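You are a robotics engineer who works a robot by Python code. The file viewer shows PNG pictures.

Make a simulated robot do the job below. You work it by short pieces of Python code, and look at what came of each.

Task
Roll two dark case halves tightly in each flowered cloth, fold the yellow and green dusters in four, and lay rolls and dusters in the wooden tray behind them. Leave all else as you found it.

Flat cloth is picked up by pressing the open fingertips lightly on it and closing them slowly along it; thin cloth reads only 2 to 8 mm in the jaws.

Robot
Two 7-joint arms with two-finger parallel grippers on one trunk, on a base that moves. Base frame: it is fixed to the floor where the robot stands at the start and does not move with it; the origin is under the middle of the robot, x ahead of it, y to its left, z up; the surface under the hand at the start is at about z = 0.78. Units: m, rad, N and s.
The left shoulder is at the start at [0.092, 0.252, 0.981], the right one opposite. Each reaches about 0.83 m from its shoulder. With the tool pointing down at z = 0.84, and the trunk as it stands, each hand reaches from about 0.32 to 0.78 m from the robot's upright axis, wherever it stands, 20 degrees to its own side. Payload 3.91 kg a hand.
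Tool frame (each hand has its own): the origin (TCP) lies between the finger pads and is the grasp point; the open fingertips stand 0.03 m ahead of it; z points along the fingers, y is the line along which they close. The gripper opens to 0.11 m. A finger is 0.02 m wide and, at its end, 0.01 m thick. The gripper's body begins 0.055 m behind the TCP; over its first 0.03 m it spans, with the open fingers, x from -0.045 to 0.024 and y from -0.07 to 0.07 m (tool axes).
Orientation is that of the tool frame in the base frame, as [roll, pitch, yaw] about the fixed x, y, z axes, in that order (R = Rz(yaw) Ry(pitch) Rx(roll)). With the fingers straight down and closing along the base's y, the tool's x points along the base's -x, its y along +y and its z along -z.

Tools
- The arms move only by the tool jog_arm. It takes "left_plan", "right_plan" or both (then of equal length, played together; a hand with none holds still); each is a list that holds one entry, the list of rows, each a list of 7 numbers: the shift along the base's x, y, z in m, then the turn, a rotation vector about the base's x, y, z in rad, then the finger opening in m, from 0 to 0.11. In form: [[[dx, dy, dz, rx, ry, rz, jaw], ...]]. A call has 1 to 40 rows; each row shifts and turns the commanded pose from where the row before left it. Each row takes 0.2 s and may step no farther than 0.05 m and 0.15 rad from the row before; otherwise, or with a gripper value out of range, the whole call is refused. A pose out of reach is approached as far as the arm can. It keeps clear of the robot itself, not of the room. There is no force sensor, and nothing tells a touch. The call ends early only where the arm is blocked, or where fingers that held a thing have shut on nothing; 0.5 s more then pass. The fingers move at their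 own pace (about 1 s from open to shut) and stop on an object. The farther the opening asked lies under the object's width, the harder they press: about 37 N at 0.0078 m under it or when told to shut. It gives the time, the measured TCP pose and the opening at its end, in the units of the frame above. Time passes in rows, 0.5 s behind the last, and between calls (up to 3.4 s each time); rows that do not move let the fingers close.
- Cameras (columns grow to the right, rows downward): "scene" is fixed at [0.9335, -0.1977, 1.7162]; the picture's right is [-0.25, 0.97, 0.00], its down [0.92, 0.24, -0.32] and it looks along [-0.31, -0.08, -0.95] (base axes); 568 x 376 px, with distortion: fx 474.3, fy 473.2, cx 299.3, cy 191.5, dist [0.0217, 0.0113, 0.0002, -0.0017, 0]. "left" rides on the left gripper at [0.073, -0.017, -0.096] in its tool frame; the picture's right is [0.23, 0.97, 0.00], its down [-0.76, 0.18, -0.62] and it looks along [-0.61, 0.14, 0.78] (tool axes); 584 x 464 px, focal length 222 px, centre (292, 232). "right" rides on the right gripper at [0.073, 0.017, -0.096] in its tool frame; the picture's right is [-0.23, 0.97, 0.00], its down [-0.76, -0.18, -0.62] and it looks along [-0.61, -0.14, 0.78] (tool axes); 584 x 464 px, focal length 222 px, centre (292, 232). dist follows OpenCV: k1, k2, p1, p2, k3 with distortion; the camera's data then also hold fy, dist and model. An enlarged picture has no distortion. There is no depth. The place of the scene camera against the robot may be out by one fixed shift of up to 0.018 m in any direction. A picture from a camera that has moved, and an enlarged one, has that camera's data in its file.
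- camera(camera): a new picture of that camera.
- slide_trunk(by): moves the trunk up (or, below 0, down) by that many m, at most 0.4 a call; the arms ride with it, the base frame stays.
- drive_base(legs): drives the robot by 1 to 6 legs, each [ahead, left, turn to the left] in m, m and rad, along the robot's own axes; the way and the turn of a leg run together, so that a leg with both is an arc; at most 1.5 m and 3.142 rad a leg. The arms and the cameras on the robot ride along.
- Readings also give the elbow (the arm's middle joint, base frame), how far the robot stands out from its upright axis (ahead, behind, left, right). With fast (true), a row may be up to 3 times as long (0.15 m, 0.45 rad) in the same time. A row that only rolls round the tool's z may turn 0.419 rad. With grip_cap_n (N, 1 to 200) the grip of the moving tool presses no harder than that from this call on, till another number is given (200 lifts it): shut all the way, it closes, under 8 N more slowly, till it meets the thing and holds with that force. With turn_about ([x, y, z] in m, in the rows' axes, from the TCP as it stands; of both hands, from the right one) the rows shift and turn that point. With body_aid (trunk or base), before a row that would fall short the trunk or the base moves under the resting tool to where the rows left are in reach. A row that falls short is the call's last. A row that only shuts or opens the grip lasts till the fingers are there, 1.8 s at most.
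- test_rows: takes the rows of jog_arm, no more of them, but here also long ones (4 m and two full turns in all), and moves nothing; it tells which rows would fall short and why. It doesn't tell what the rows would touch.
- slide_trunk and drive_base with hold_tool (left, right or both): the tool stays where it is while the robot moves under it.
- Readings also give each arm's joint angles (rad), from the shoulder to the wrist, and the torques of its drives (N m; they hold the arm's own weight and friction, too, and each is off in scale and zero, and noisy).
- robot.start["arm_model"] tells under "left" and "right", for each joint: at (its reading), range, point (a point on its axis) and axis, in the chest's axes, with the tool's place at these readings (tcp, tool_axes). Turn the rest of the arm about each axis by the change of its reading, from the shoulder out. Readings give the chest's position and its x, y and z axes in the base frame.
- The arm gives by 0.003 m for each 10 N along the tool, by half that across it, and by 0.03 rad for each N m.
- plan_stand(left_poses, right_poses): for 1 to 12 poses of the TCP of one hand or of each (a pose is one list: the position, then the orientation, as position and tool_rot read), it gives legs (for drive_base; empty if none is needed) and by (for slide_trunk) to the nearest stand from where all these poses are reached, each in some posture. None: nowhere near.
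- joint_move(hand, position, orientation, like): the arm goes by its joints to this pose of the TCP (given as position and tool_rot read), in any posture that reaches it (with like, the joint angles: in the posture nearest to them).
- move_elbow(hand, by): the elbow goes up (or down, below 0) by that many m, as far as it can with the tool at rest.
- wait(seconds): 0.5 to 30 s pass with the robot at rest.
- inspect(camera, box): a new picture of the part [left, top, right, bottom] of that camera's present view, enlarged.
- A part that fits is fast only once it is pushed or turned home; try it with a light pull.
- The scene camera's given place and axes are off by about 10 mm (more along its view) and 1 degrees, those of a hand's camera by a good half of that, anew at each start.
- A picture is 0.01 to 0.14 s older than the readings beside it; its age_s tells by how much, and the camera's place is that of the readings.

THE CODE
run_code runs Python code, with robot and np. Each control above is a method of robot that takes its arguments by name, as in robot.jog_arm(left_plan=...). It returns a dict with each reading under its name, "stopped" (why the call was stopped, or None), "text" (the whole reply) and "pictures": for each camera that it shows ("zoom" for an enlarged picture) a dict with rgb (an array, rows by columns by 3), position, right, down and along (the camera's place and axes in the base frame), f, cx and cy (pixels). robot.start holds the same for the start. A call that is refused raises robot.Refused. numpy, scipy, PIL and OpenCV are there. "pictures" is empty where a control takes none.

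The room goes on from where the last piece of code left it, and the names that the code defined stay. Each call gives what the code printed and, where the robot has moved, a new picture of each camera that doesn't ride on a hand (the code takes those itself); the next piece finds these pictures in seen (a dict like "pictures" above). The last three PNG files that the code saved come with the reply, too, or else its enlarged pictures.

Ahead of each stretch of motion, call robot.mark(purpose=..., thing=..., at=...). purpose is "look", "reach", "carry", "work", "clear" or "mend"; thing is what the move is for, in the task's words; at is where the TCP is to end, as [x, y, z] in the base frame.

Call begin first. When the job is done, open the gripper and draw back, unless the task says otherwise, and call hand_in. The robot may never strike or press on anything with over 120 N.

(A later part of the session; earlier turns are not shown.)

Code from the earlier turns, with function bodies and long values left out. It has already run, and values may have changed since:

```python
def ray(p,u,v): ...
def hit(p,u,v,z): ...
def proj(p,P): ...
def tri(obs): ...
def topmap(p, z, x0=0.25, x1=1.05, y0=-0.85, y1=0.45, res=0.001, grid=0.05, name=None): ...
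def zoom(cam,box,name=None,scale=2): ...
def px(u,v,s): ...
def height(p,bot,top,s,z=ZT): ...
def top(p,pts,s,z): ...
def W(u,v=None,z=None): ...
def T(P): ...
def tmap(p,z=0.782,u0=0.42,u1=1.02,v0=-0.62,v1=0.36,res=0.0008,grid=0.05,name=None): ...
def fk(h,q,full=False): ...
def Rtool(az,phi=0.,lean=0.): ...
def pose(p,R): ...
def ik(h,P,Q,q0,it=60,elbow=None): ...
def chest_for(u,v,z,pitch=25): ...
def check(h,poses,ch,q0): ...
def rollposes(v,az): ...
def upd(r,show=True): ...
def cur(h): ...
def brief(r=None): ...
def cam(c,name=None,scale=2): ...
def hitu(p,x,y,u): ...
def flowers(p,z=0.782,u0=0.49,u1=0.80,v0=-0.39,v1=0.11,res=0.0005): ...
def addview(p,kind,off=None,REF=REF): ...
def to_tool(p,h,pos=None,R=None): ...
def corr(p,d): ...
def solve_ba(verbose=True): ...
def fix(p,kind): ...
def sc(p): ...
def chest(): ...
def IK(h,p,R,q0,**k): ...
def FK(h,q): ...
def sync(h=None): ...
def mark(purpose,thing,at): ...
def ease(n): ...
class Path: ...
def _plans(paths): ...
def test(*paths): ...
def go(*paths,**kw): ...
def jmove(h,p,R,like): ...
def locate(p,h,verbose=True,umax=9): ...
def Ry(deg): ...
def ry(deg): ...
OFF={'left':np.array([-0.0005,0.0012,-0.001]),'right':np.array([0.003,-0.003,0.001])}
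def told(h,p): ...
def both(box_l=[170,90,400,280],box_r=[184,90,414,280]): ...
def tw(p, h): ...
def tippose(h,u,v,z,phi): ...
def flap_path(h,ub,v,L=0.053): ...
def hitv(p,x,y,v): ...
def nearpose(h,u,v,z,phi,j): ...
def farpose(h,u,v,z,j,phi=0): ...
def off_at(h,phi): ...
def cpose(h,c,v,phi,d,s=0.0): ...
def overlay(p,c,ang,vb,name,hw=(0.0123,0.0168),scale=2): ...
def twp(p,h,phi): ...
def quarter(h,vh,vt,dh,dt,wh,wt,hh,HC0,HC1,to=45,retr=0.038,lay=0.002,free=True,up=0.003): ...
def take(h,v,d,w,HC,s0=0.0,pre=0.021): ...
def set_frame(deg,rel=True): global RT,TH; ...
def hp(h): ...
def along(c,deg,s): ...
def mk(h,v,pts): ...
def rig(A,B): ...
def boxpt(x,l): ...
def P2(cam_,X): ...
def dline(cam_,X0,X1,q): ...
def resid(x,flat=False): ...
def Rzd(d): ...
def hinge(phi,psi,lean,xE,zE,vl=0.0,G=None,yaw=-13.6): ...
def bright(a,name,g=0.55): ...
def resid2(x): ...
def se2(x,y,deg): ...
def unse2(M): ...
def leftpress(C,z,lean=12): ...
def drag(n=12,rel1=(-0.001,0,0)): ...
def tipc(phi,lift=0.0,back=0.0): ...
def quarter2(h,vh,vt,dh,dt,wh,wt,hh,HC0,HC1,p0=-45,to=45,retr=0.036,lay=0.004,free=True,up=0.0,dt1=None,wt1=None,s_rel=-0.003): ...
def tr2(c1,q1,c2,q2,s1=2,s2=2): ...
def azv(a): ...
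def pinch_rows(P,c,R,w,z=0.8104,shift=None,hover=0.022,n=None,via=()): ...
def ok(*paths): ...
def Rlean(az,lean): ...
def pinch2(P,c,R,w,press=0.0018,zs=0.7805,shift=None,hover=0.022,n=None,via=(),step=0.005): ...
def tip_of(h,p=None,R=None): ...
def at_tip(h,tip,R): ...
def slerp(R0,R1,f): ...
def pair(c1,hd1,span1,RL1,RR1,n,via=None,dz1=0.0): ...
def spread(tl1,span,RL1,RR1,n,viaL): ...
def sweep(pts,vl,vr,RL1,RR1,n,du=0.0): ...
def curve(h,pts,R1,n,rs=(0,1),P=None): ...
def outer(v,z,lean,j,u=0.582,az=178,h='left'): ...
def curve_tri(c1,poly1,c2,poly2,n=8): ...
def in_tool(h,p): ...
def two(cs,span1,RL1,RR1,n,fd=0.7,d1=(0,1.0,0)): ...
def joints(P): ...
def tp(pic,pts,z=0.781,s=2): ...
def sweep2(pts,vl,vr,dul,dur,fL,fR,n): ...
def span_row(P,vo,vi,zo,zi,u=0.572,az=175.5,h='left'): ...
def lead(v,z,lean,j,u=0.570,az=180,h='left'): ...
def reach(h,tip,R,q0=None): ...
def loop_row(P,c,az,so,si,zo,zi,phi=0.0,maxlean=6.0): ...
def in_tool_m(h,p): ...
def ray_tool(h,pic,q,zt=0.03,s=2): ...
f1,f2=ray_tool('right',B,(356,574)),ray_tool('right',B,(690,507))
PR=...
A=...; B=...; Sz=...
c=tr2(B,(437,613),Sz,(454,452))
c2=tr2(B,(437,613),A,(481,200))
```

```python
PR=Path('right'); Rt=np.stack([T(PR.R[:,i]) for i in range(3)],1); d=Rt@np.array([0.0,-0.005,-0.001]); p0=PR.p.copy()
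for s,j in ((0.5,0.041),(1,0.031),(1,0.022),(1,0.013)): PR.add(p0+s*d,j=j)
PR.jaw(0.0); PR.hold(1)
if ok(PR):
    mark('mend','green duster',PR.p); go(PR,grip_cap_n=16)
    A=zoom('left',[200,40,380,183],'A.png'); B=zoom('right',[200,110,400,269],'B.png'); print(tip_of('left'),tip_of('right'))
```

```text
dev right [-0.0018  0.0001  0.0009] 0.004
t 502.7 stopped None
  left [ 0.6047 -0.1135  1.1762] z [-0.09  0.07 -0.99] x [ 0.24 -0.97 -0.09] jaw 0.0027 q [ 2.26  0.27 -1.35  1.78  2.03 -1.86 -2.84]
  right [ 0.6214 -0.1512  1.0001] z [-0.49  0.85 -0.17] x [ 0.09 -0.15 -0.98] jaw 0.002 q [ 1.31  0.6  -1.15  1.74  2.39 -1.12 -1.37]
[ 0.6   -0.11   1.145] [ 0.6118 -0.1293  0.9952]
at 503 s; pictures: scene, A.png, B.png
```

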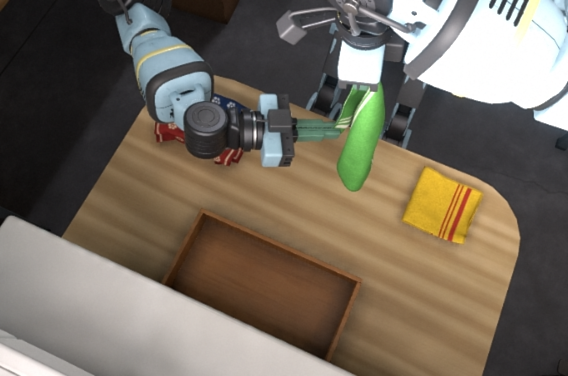

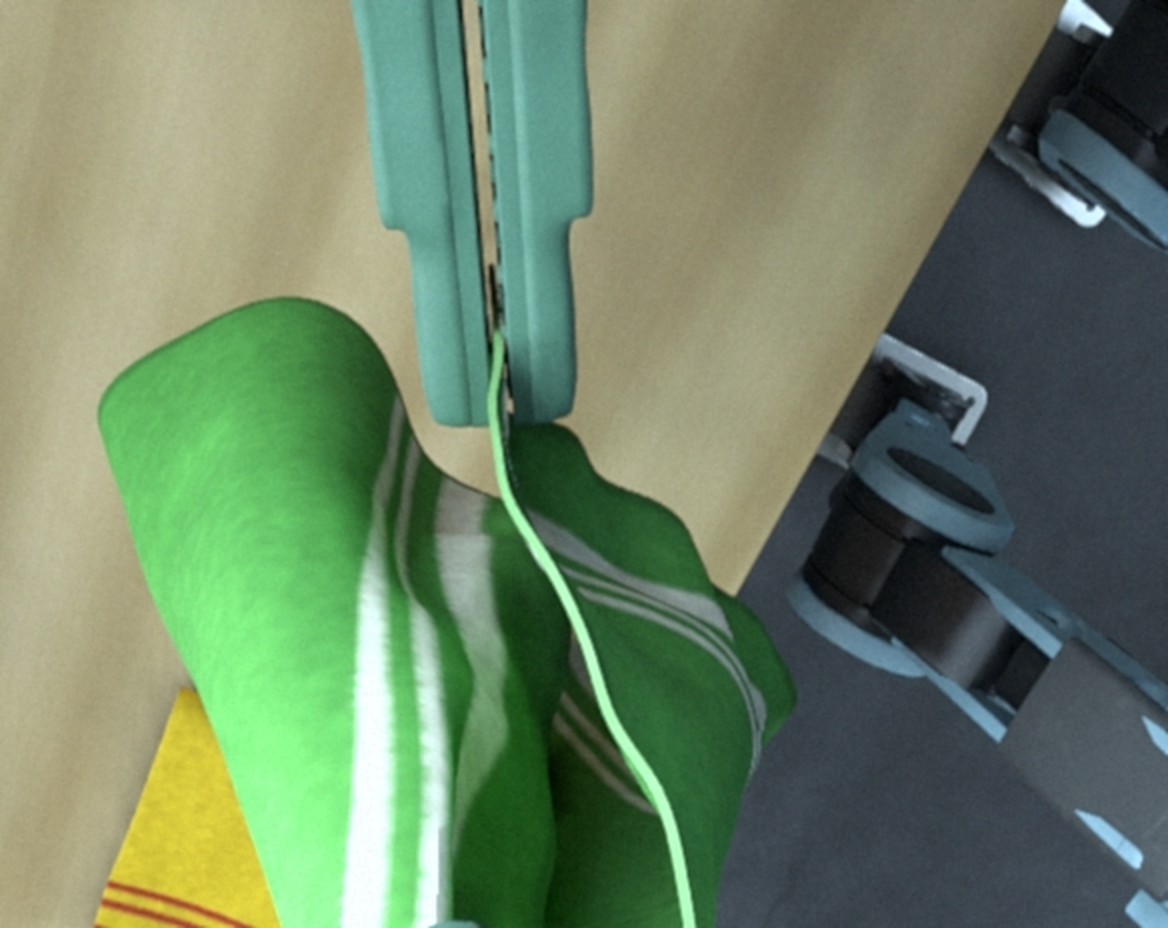

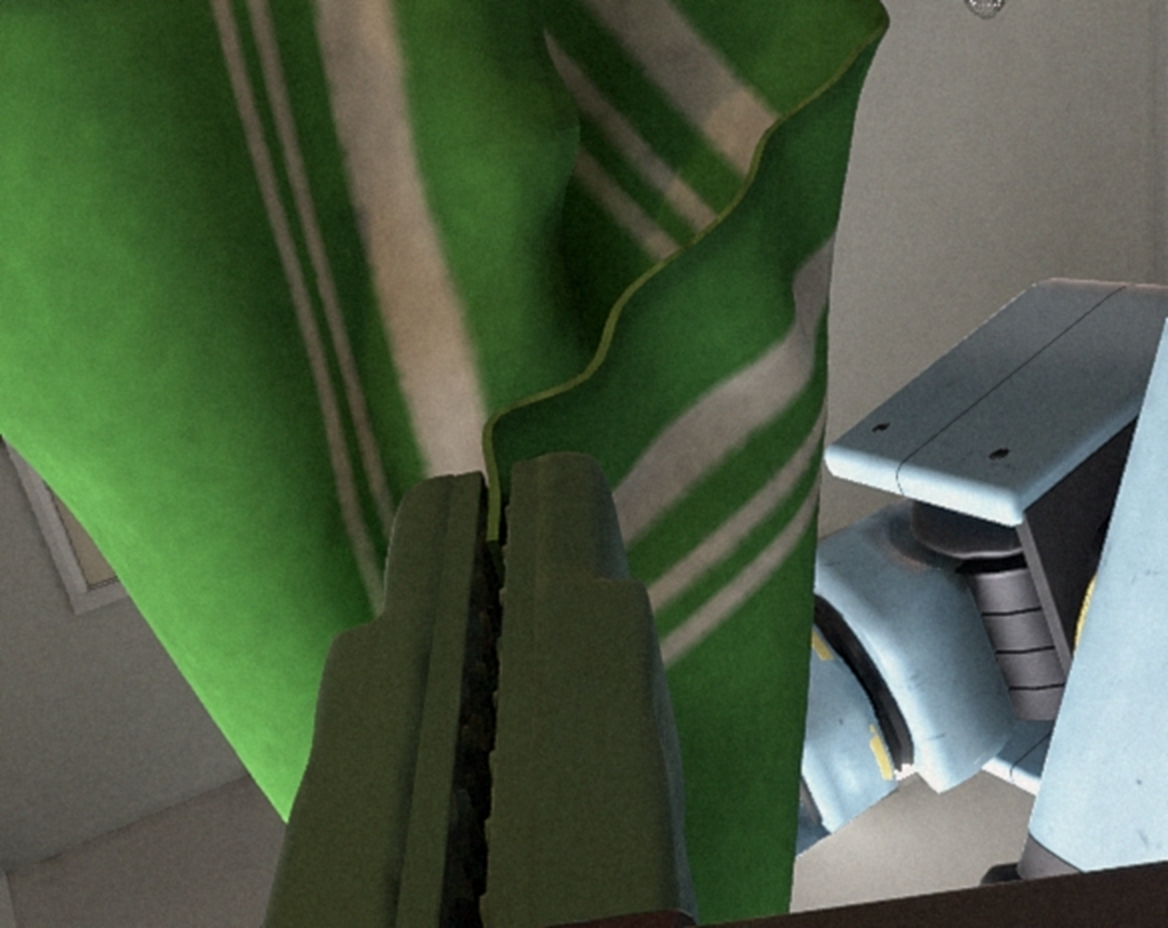

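```python
PL,PR=two([(0.58,-0.118,1.07),(0.548,-0.115,1.04)],0.220,Rtool(90,12),Rtool(-90,10),31,0.9)
print([j[0][6] for j in joints(PL)][::4]); 
for a,b in list(zip(PL.pts,PR.pts))[::4]: print(np.round(tip_of('left',a[0],a[1]),3),np.round(tip_of('right',b[0],b[1]),3))
PL.hold(3);PR.hold(3)
if ok(PL,PR):
    mark('work','green duster',PL.p); go(PL,PR)
    Sz=zoom('scene',[240,50,440,183],'Sz.png'); A=zoom('left',[150,80,420,294],'A.png'); B=zoom('right',[150,80,420,294],'B.png')
```

```text
[np.float64(-2.8), np.float64(-2.5), np.float64(-2.05), np.float64(-1.49), np.float64(-0.92), np.float64(-0.44), np.float64(-0.1), np.float64(-0.02)]
[ 0.599 -0.108  1.145] [ 0.611 -0.131  0.995]
[ 0.593 -0.096  1.146] [ 0.604 -0.142  0.996]
[ 0.584 -0.077  1.143] [ 0.595 -0.16   0.999]
[ 0.574 -0.055  1.132] [ 0.584 -0.181  1.007]
[ 0.565 -0.034  1.111] [ 0.572 -0.2    1.017]
[ 0.558 -0.018  1.083] [ 0.563 -0.215  1.029]
[ 0.553 -0.008  1.057] [ 0.555 -0.223  1.039]
[ 0.549 -0.005  1.042] [ 0.549 -0.225  1.042]
t 509.6 stopped None
  left [ 0.5561 -0.0068  1.0709] z [-0.21  0.   -0.98] x [0. 1. 0.] jaw 0.0027 q [ 2.62  0.61 -2.02  2.23  2.2  -1.28 -0.21]
  right [ 0.5486 -0.2211  1.0691] z [-0.18  0.   -0.98] x [ 0. -1. -0.] jaw 0.002 q [ 2.17  0.51 -1.53  2.19  1.98 -1.56  0.1 ]
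at 510 s; pictures: scene, Sz.png, A.png, B.png
```

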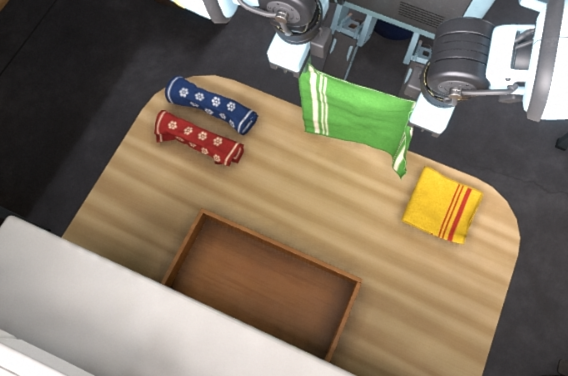

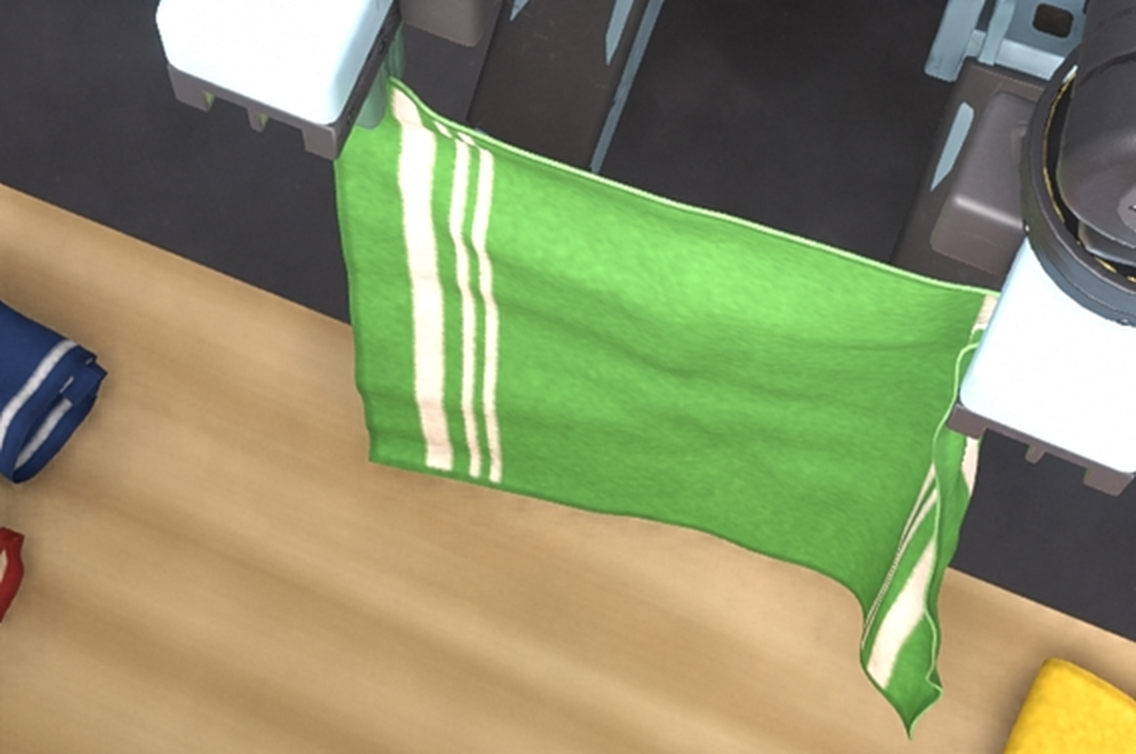

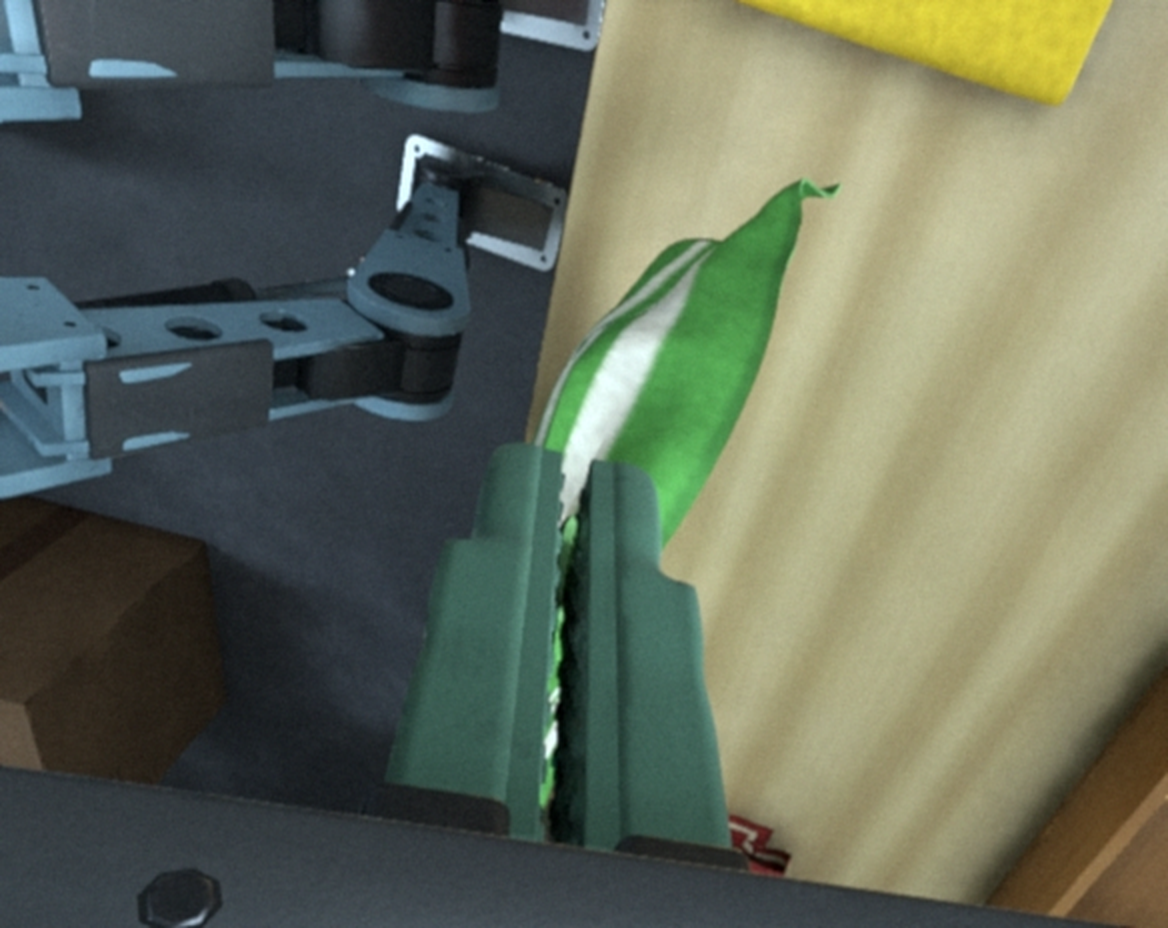

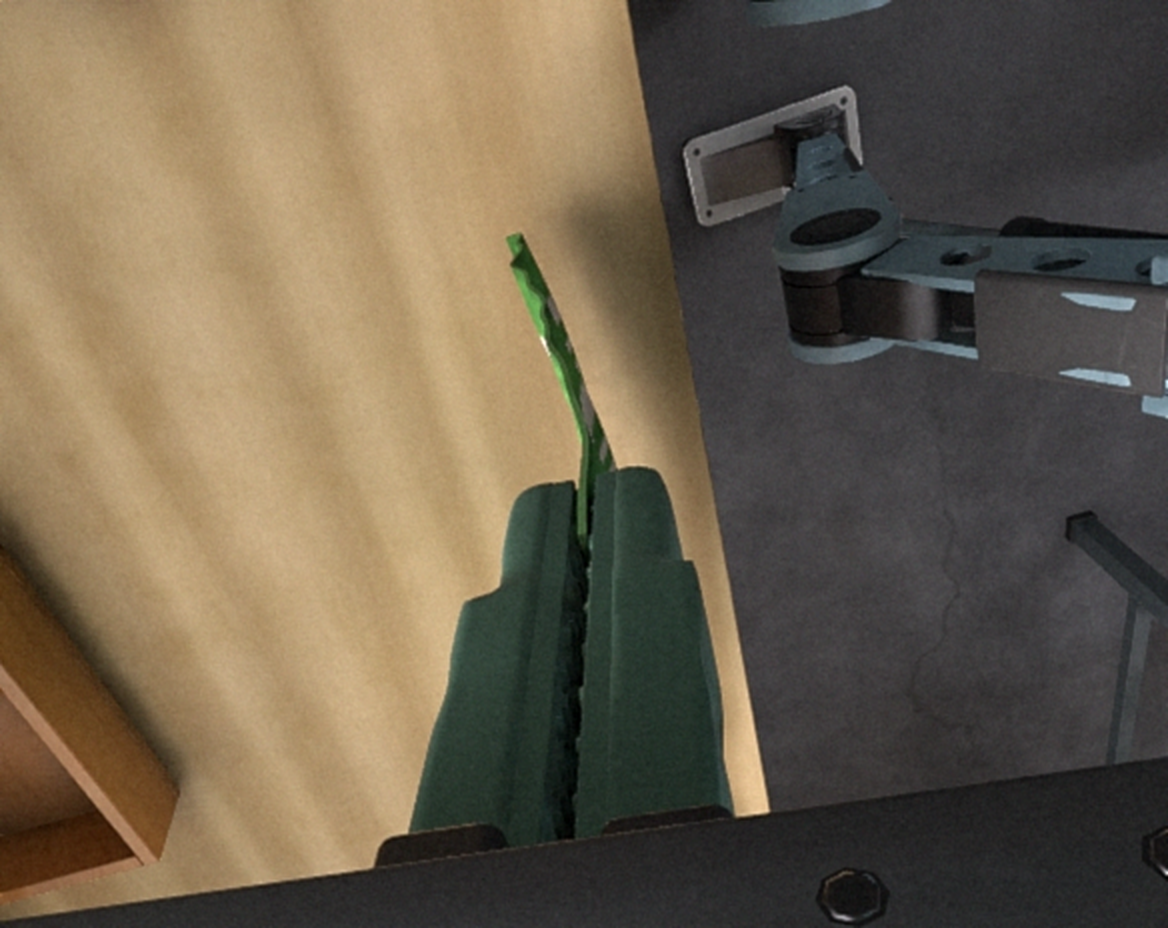

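```python
PL,PR=two([(0.575,-0.135,1.045),(0.605,-0.155,1.04)],0.205,Rlean(90,72),Rtool(-90,-4,-12),15,0.9,(0,0.36,-0.93))
tl=tip_of('left',PL.p,PL.R); print(tl,tip_of('right',PR.p,PR.R))
PL.hold(1); PL.jaw(0.025); PL.add(*at_tip('left',tl+[0,0.012,0],PL.R),j=0.05); PL.add(*at_tip('left',tl+[0,0.035,0],PL.R),j=0.05); PL.add(*at_tip('left',tl+[0,0.05,0],PL.R),j=0.05)
if ok(PL,PR):
    mark('mend','green duster',PL.p); go(PL,PR); upd(robot.wait(seconds=3),False)
    A=zoom('left',[170,100,410,291],'A.png'); Sz=zoom('scene',[240,60,390,190],'Sz.png'); B=zoom('right',[180,80,400,255],'B.png')
```

```text
[ 0.605  -0.118   0.9444] [ 0.605  -0.192   1.1356]
  dev right [-0.002   0.0009  0.0004] 0.006
t 514.3 stopped None
  left [ 0.6064 -0.04    0.9553] z [ 0.   -0.95 -0.31] x [-0.    0.31 -0.95] jaw 0.0496 q [ 1.43  1.09 -1.52  2.15  2.44 -0.46 -1.42]
  right [ 0.5976 -0.1938  1.1641] z [ 0.07  0.2  -0.98] x [ 0.01 -0.98 -0.2 ] jaw 0.002 q [ 2.3   0.52 -1.38  2.08  1.94 -1.53  0.04]
at 518 s; pictures: scene, A.png, Sz.png, B.png
```

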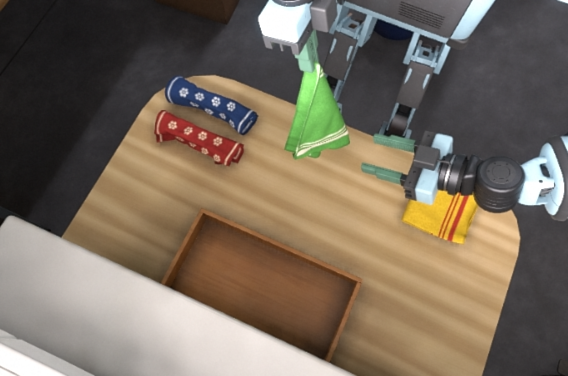

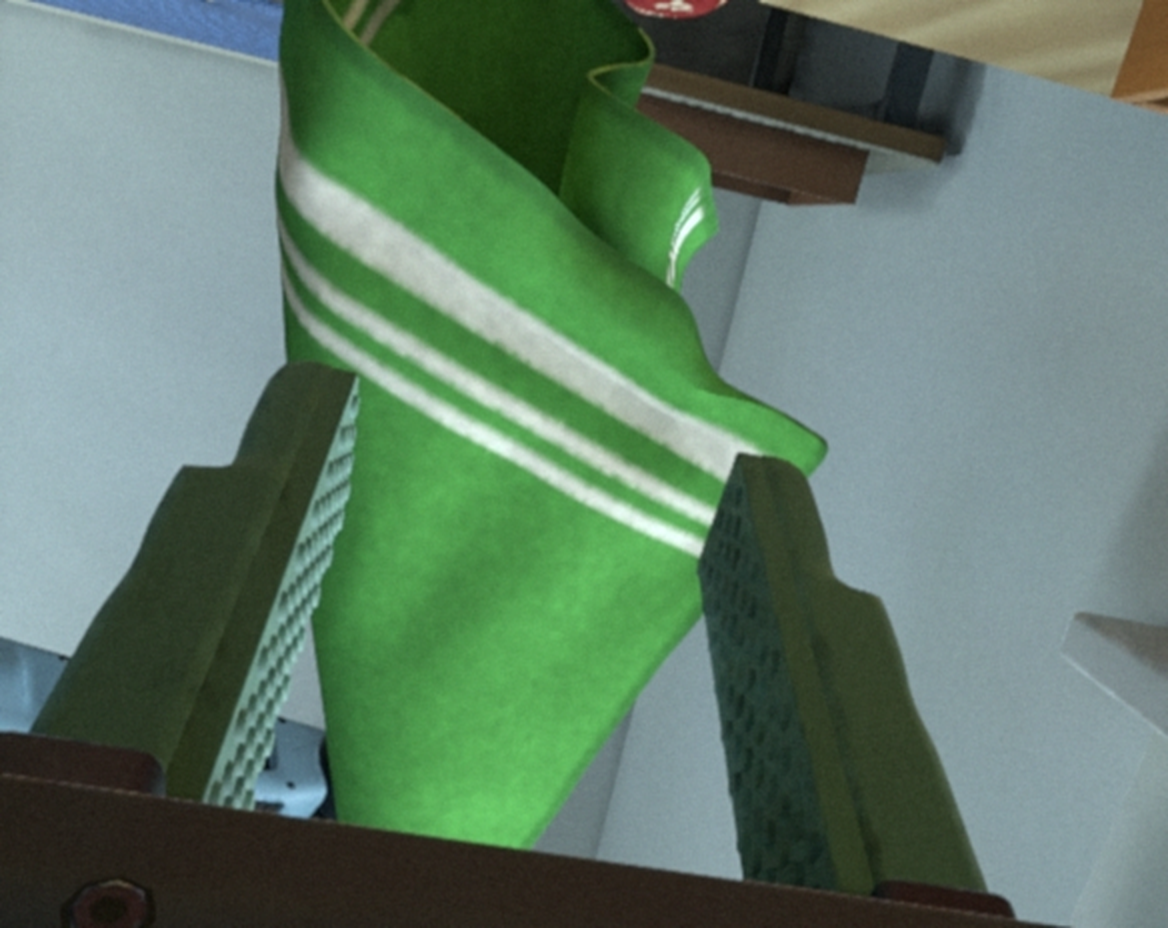

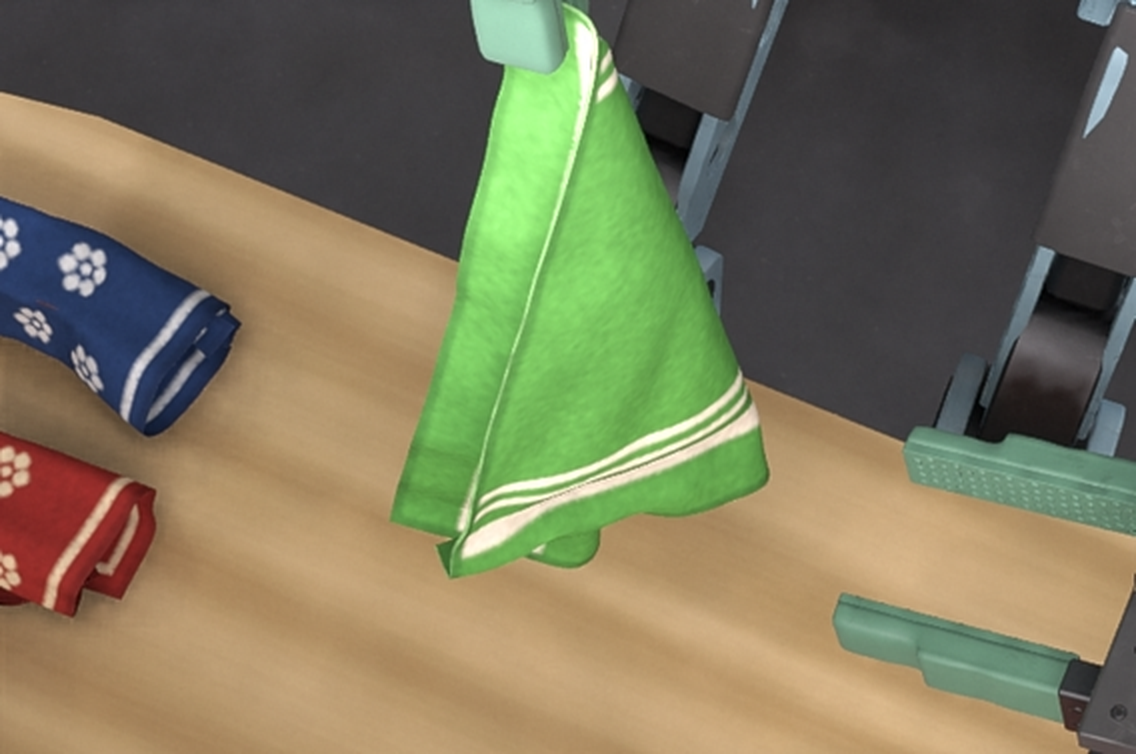

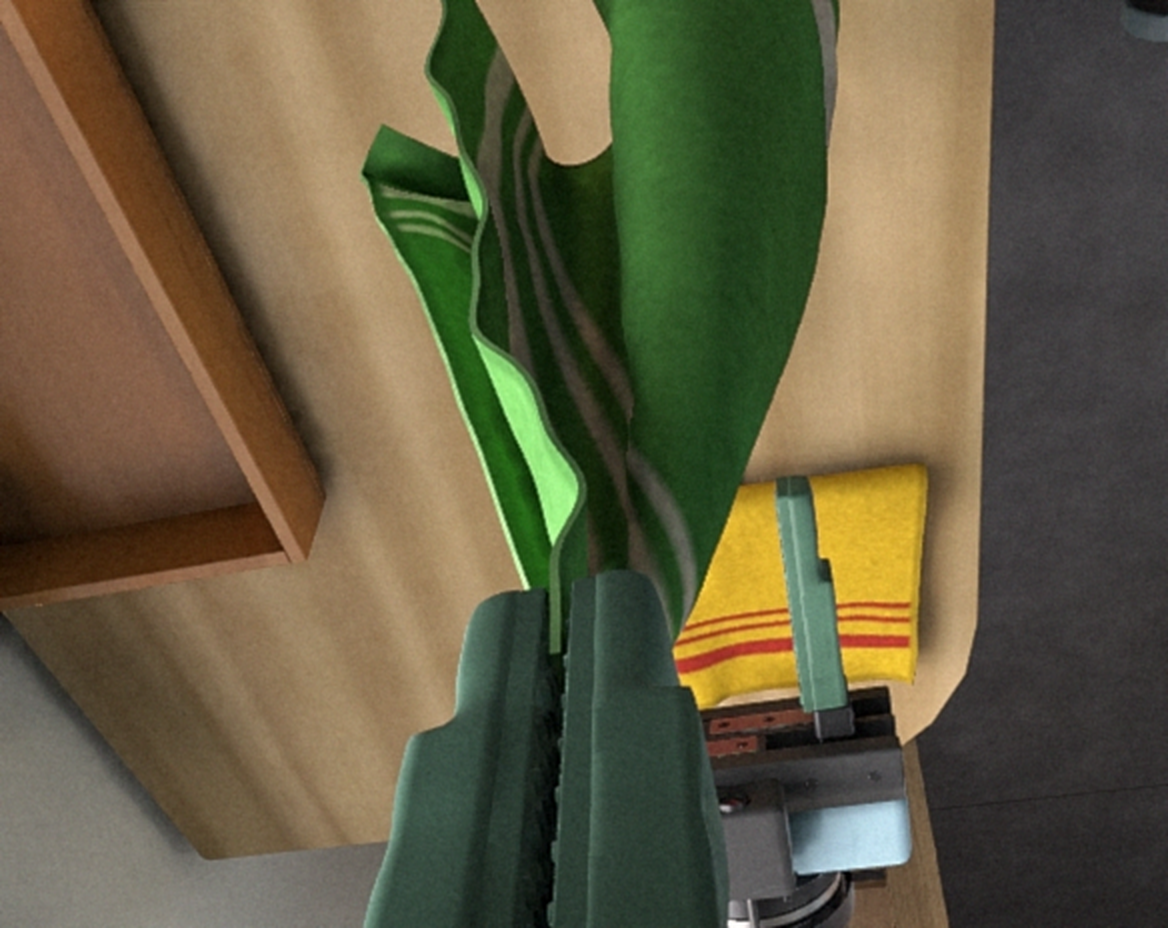

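```python
print(tr2(B,(383,125),Sz,(437,545)),tr2(B,(364,177),Sz,(451,577)),tr2(A,(826,447),Sz,(451,577)))
for r in curve_tri(Sz,[(500,565),(560,552),(640,515),(765,487)],A,[(826,447),(770,408),(720,385),(680,295),(560,195),(400,75),(325,0)]): print(r)
PR=Path('right'); t0=tip_of('right'); R0=PR.R.copy(); n=20; tip=np.array((0.615,-0.185,1.136))
for k in range(1,n+1):
    s=0.6*k/n+0.4*(0.5-0.5*np.cos(np.pi*k/n)); PR.add(*at_tip('right',t0+(tip-t0)*s,Rzd(120*s)@R0))
print(joints(PR)[-1])
if ok(PR):
    mark('mend','green duster',PR.p); go(PR); upd(robot.wait(seconds=2.5),False)
    A=zoom('left',[170,100,410,291],'A.png'); Sz=zoom('scene',[240,70,390,200],'Sz.png'); B=zoom('right',[180,80,400,255],'B.png')
```

```text
(array([ 0.6555, -0.1849,  0.9412]), [0.0003, 0.0003]) (array([ 0.6639, -0.1759,  0.9435]), [0.0007, 0.0007]) (array([ 0.6683, -0.1749,  0.9477]), [0.0022, 0.0022])
(array([ 0.6536, -0.1649,  0.9405]), [0.0, 0.0])
(array([ 0.6405, -0.1505,  0.9369]), [0.0001, 0.0001])
(array([ 0.6098, -0.1356,  0.9148]), [0.0001, 0.0001])
(array([ 0.5791, -0.104 ,  0.9031]), [0.0001, 0.0001])
(array([ 2.3 ,  0.31, -1.47,  1.72,  2.14, -1.79, -2.19]), 0.0, 0.22)
t 522.4 stopped None
  left [ 0.6065 -0.0407  0.9555] z [ 0.   -0.95 -0.31] x [-0.    0.31 -0.95] jaw 0.0496 q [ 1.43  1.09 -1.52  2.14  2.44 -0.46 -1.43]
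  right [ 0.6167 -0.1796  1.1641] z [-0.22 -0.04 -0.98] x [ 0.84  0.5  -0.21] jaw 0.002 q [ 2.28  0.31 -1.45  1.72  2.13 -1.8  -2.17]
at 525 s; pictures: scene, A.png, Sz.png, B.png
```

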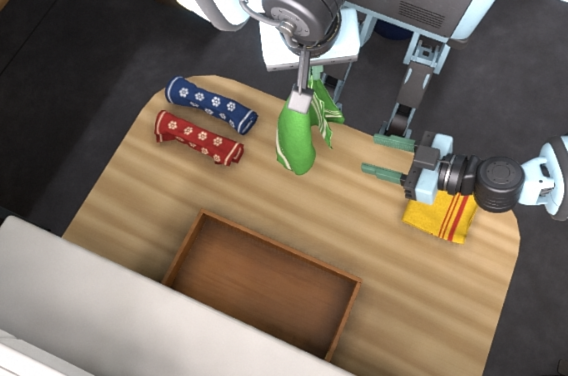

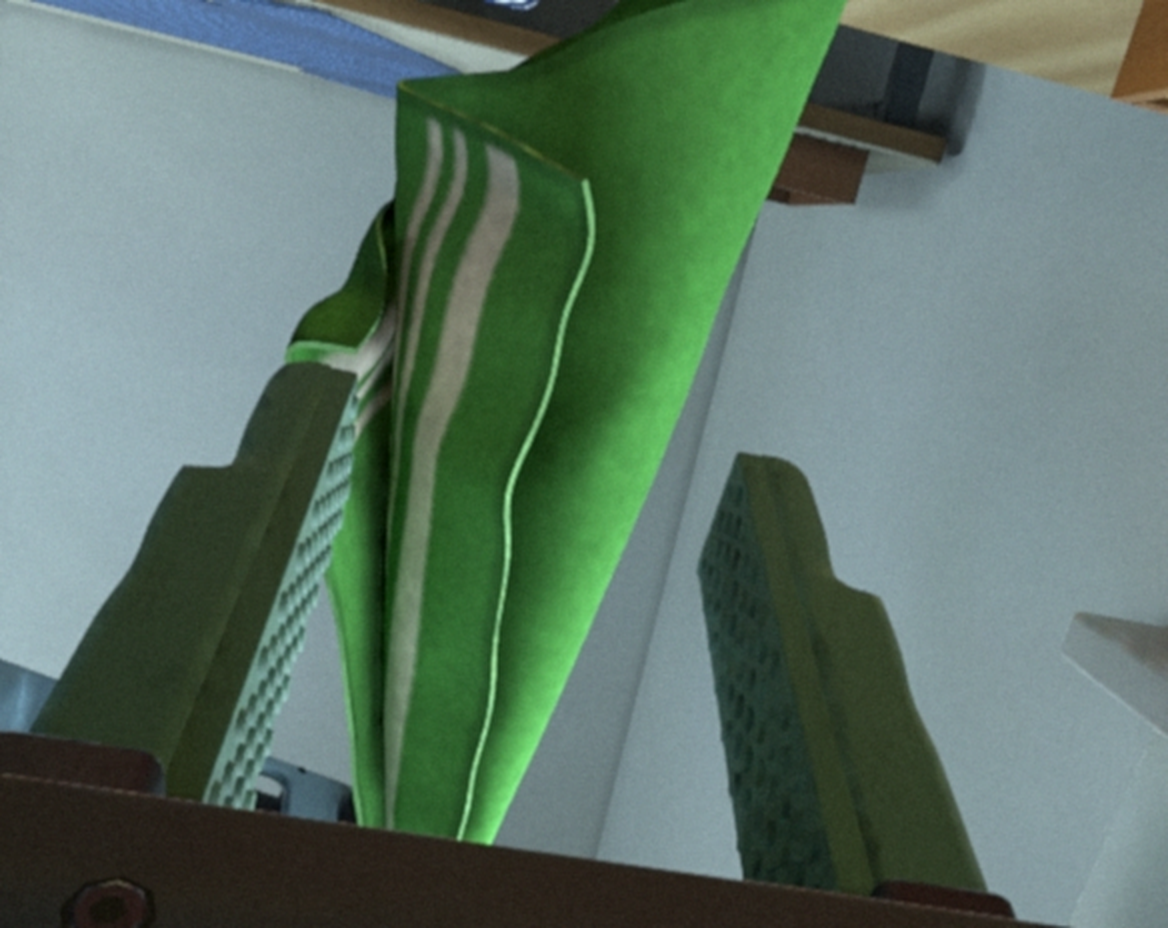

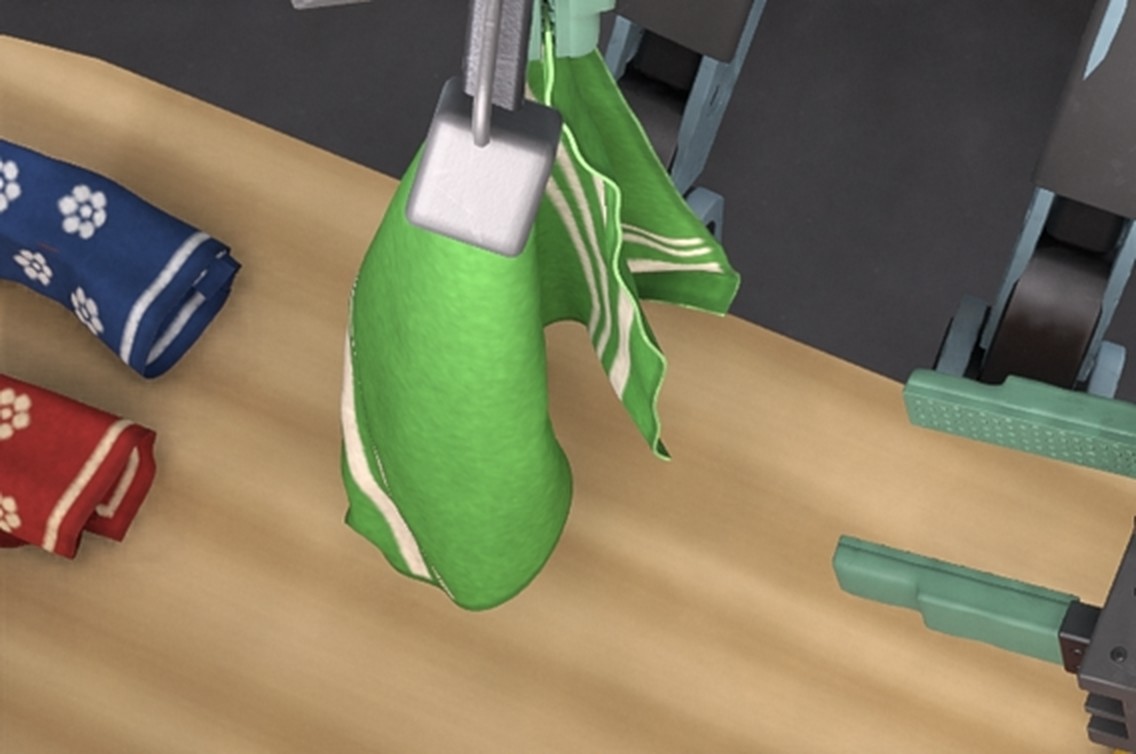

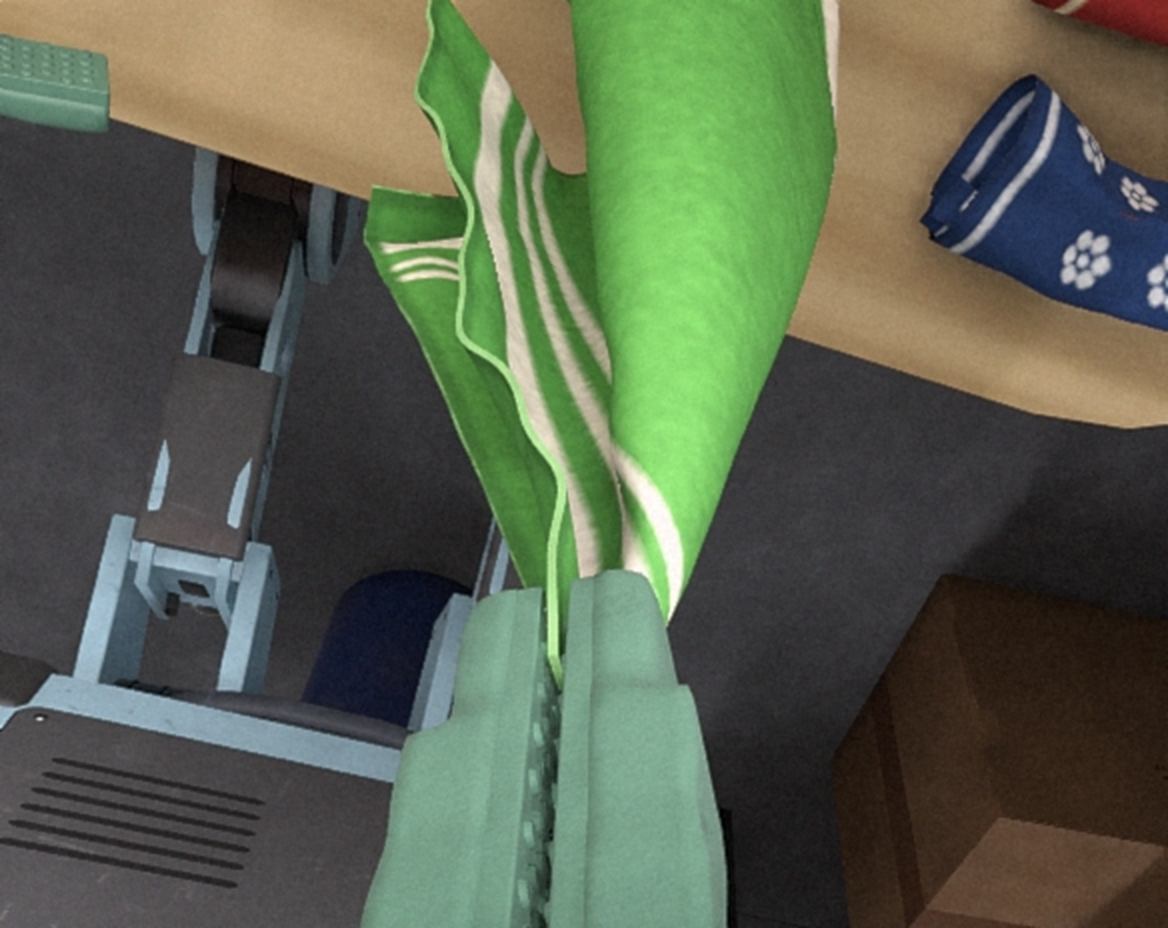

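```python
import inspect as _i
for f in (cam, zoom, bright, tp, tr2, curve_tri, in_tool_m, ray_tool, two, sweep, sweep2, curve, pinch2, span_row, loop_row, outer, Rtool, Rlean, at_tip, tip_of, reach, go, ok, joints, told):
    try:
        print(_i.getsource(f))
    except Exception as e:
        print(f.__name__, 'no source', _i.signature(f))
```

```text
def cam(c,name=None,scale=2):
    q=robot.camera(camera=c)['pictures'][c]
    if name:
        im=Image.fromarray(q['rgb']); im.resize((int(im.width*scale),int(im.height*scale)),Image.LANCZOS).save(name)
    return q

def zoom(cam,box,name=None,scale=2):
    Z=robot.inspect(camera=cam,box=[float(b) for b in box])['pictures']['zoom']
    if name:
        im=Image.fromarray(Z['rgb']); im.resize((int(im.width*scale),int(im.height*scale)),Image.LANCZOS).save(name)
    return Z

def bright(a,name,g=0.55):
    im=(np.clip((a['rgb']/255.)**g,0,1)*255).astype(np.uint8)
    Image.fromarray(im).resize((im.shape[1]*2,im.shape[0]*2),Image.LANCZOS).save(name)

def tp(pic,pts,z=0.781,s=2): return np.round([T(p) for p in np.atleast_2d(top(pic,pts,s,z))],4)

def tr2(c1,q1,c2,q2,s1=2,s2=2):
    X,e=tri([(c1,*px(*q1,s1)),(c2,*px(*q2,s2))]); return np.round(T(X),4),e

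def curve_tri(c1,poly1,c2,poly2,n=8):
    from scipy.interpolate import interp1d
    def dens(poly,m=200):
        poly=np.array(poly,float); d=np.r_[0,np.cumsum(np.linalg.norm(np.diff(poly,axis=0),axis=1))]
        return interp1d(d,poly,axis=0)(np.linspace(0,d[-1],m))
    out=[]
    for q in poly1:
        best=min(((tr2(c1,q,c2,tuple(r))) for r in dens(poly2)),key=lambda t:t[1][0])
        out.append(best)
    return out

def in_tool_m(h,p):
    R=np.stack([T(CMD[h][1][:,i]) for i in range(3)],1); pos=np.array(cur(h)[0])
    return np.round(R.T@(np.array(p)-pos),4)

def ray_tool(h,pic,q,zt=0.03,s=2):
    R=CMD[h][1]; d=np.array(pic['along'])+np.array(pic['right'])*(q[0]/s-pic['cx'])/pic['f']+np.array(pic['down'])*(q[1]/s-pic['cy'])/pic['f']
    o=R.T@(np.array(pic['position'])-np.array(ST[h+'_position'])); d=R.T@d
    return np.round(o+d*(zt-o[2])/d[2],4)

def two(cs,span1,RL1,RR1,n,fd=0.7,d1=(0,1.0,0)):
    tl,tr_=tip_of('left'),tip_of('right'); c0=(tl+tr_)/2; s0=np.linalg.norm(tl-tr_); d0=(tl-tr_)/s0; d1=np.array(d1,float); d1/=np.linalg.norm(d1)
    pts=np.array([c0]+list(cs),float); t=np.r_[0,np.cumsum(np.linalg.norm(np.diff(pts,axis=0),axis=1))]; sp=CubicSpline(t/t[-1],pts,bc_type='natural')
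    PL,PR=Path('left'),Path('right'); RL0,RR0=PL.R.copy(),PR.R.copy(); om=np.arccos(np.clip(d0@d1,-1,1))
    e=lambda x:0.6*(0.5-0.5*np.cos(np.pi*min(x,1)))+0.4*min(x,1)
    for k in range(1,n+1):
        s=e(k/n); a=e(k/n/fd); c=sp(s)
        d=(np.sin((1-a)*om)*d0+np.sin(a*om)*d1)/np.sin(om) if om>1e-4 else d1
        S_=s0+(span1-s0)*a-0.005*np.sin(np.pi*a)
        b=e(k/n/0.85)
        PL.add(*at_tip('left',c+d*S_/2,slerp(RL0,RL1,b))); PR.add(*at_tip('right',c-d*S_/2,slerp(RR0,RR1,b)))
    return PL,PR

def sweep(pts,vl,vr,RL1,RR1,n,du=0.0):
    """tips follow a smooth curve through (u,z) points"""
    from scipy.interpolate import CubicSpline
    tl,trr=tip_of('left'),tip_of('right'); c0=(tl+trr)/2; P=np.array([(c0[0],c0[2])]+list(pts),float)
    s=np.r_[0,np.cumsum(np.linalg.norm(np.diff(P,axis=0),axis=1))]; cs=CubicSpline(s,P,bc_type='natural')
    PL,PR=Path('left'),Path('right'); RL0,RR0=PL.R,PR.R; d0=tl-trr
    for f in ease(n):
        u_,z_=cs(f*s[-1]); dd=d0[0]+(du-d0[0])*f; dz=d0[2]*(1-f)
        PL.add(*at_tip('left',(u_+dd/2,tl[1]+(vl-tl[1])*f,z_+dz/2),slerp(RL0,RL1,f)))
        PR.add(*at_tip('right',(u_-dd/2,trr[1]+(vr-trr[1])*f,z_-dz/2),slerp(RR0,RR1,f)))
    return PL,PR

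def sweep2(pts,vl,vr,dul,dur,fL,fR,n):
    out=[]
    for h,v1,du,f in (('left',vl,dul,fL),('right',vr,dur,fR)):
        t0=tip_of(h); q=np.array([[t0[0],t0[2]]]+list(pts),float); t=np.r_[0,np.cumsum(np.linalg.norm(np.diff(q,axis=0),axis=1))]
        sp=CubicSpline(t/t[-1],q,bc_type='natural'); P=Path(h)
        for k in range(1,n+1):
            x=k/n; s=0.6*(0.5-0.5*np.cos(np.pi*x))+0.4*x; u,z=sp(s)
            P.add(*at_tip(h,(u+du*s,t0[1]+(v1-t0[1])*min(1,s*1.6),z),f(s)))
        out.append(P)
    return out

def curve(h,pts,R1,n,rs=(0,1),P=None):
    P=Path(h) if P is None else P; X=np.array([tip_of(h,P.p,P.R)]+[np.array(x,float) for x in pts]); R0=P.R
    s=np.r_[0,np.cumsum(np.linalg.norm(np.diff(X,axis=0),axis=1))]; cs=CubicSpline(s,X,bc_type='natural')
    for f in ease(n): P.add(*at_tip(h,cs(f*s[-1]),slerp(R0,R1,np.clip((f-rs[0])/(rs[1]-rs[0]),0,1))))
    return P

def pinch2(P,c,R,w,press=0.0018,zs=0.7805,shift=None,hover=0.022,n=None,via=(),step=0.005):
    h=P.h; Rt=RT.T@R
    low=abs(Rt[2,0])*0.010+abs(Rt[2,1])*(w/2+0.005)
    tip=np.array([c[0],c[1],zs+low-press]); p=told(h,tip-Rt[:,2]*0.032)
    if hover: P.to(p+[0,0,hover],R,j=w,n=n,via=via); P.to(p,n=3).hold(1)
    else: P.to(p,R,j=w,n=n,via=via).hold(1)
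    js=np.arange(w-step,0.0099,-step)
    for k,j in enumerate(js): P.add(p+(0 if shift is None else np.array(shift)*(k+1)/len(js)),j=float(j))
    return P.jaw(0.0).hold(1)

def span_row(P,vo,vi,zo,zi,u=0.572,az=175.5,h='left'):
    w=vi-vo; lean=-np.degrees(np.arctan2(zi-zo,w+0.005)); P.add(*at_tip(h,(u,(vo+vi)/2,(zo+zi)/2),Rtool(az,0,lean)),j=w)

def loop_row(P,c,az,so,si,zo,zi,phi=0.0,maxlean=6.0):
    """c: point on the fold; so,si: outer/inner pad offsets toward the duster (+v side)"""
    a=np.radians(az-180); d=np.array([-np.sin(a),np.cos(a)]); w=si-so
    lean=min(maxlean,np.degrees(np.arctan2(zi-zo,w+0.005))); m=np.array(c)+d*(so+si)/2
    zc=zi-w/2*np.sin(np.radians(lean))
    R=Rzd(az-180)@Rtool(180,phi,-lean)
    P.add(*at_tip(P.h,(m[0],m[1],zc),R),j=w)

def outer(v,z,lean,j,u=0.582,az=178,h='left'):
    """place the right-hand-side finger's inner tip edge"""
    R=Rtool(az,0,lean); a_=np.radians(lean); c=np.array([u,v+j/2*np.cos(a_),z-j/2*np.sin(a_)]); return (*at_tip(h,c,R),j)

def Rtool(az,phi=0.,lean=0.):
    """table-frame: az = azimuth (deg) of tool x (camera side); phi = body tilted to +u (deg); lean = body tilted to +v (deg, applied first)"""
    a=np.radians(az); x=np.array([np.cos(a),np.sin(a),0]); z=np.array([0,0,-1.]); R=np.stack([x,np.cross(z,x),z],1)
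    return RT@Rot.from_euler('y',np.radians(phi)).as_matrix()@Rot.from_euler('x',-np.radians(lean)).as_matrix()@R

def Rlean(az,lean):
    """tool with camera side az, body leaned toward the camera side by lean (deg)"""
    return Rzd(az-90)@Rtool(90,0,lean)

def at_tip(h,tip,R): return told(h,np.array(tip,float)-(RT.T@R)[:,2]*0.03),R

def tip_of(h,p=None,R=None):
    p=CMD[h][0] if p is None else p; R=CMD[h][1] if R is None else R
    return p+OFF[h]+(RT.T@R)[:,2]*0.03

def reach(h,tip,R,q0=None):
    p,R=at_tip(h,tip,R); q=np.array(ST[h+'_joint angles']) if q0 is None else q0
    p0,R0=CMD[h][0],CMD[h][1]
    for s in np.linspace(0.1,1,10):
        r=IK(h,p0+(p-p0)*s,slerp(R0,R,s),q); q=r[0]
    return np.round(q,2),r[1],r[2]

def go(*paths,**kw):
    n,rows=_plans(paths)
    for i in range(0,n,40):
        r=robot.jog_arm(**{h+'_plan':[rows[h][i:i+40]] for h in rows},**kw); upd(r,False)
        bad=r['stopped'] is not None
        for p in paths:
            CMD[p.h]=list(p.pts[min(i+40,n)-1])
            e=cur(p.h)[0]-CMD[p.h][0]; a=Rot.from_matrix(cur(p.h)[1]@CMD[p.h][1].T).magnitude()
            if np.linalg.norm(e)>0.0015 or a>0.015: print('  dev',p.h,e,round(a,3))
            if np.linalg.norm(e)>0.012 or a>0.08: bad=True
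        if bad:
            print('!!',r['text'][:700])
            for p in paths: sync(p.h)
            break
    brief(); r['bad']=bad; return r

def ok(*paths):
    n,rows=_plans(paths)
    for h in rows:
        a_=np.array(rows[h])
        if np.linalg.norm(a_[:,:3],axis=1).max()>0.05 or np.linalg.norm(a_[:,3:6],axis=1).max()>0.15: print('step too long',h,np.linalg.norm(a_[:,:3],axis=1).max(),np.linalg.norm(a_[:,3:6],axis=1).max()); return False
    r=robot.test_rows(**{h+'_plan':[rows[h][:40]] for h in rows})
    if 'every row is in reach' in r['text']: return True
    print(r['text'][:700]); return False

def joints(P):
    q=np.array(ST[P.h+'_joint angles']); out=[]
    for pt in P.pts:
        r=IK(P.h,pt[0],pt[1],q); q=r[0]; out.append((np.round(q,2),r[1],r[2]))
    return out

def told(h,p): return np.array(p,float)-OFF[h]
at 525 s; pictures: none, as the robot has not moved
```

```python
S0=cam('scene','s.png'); A0=cam('left','a.png'); B0=cam('right','b.png')
print(tip_of('left'),tip_of('right'),OFF)
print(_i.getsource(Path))
for nm in ('A','B','Sz'):
    try: print(nm,globals()[nm]['rgb'].shape,globals()[nm]['f'])
    except Exception as e: print(nm,e)
```

```text
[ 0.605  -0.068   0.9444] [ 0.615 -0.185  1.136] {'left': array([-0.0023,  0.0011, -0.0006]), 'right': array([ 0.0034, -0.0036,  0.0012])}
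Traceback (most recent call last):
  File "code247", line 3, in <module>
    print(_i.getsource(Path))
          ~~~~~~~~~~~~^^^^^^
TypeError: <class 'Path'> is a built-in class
at 525 s; pictures: s.png, a.png, b.png
```

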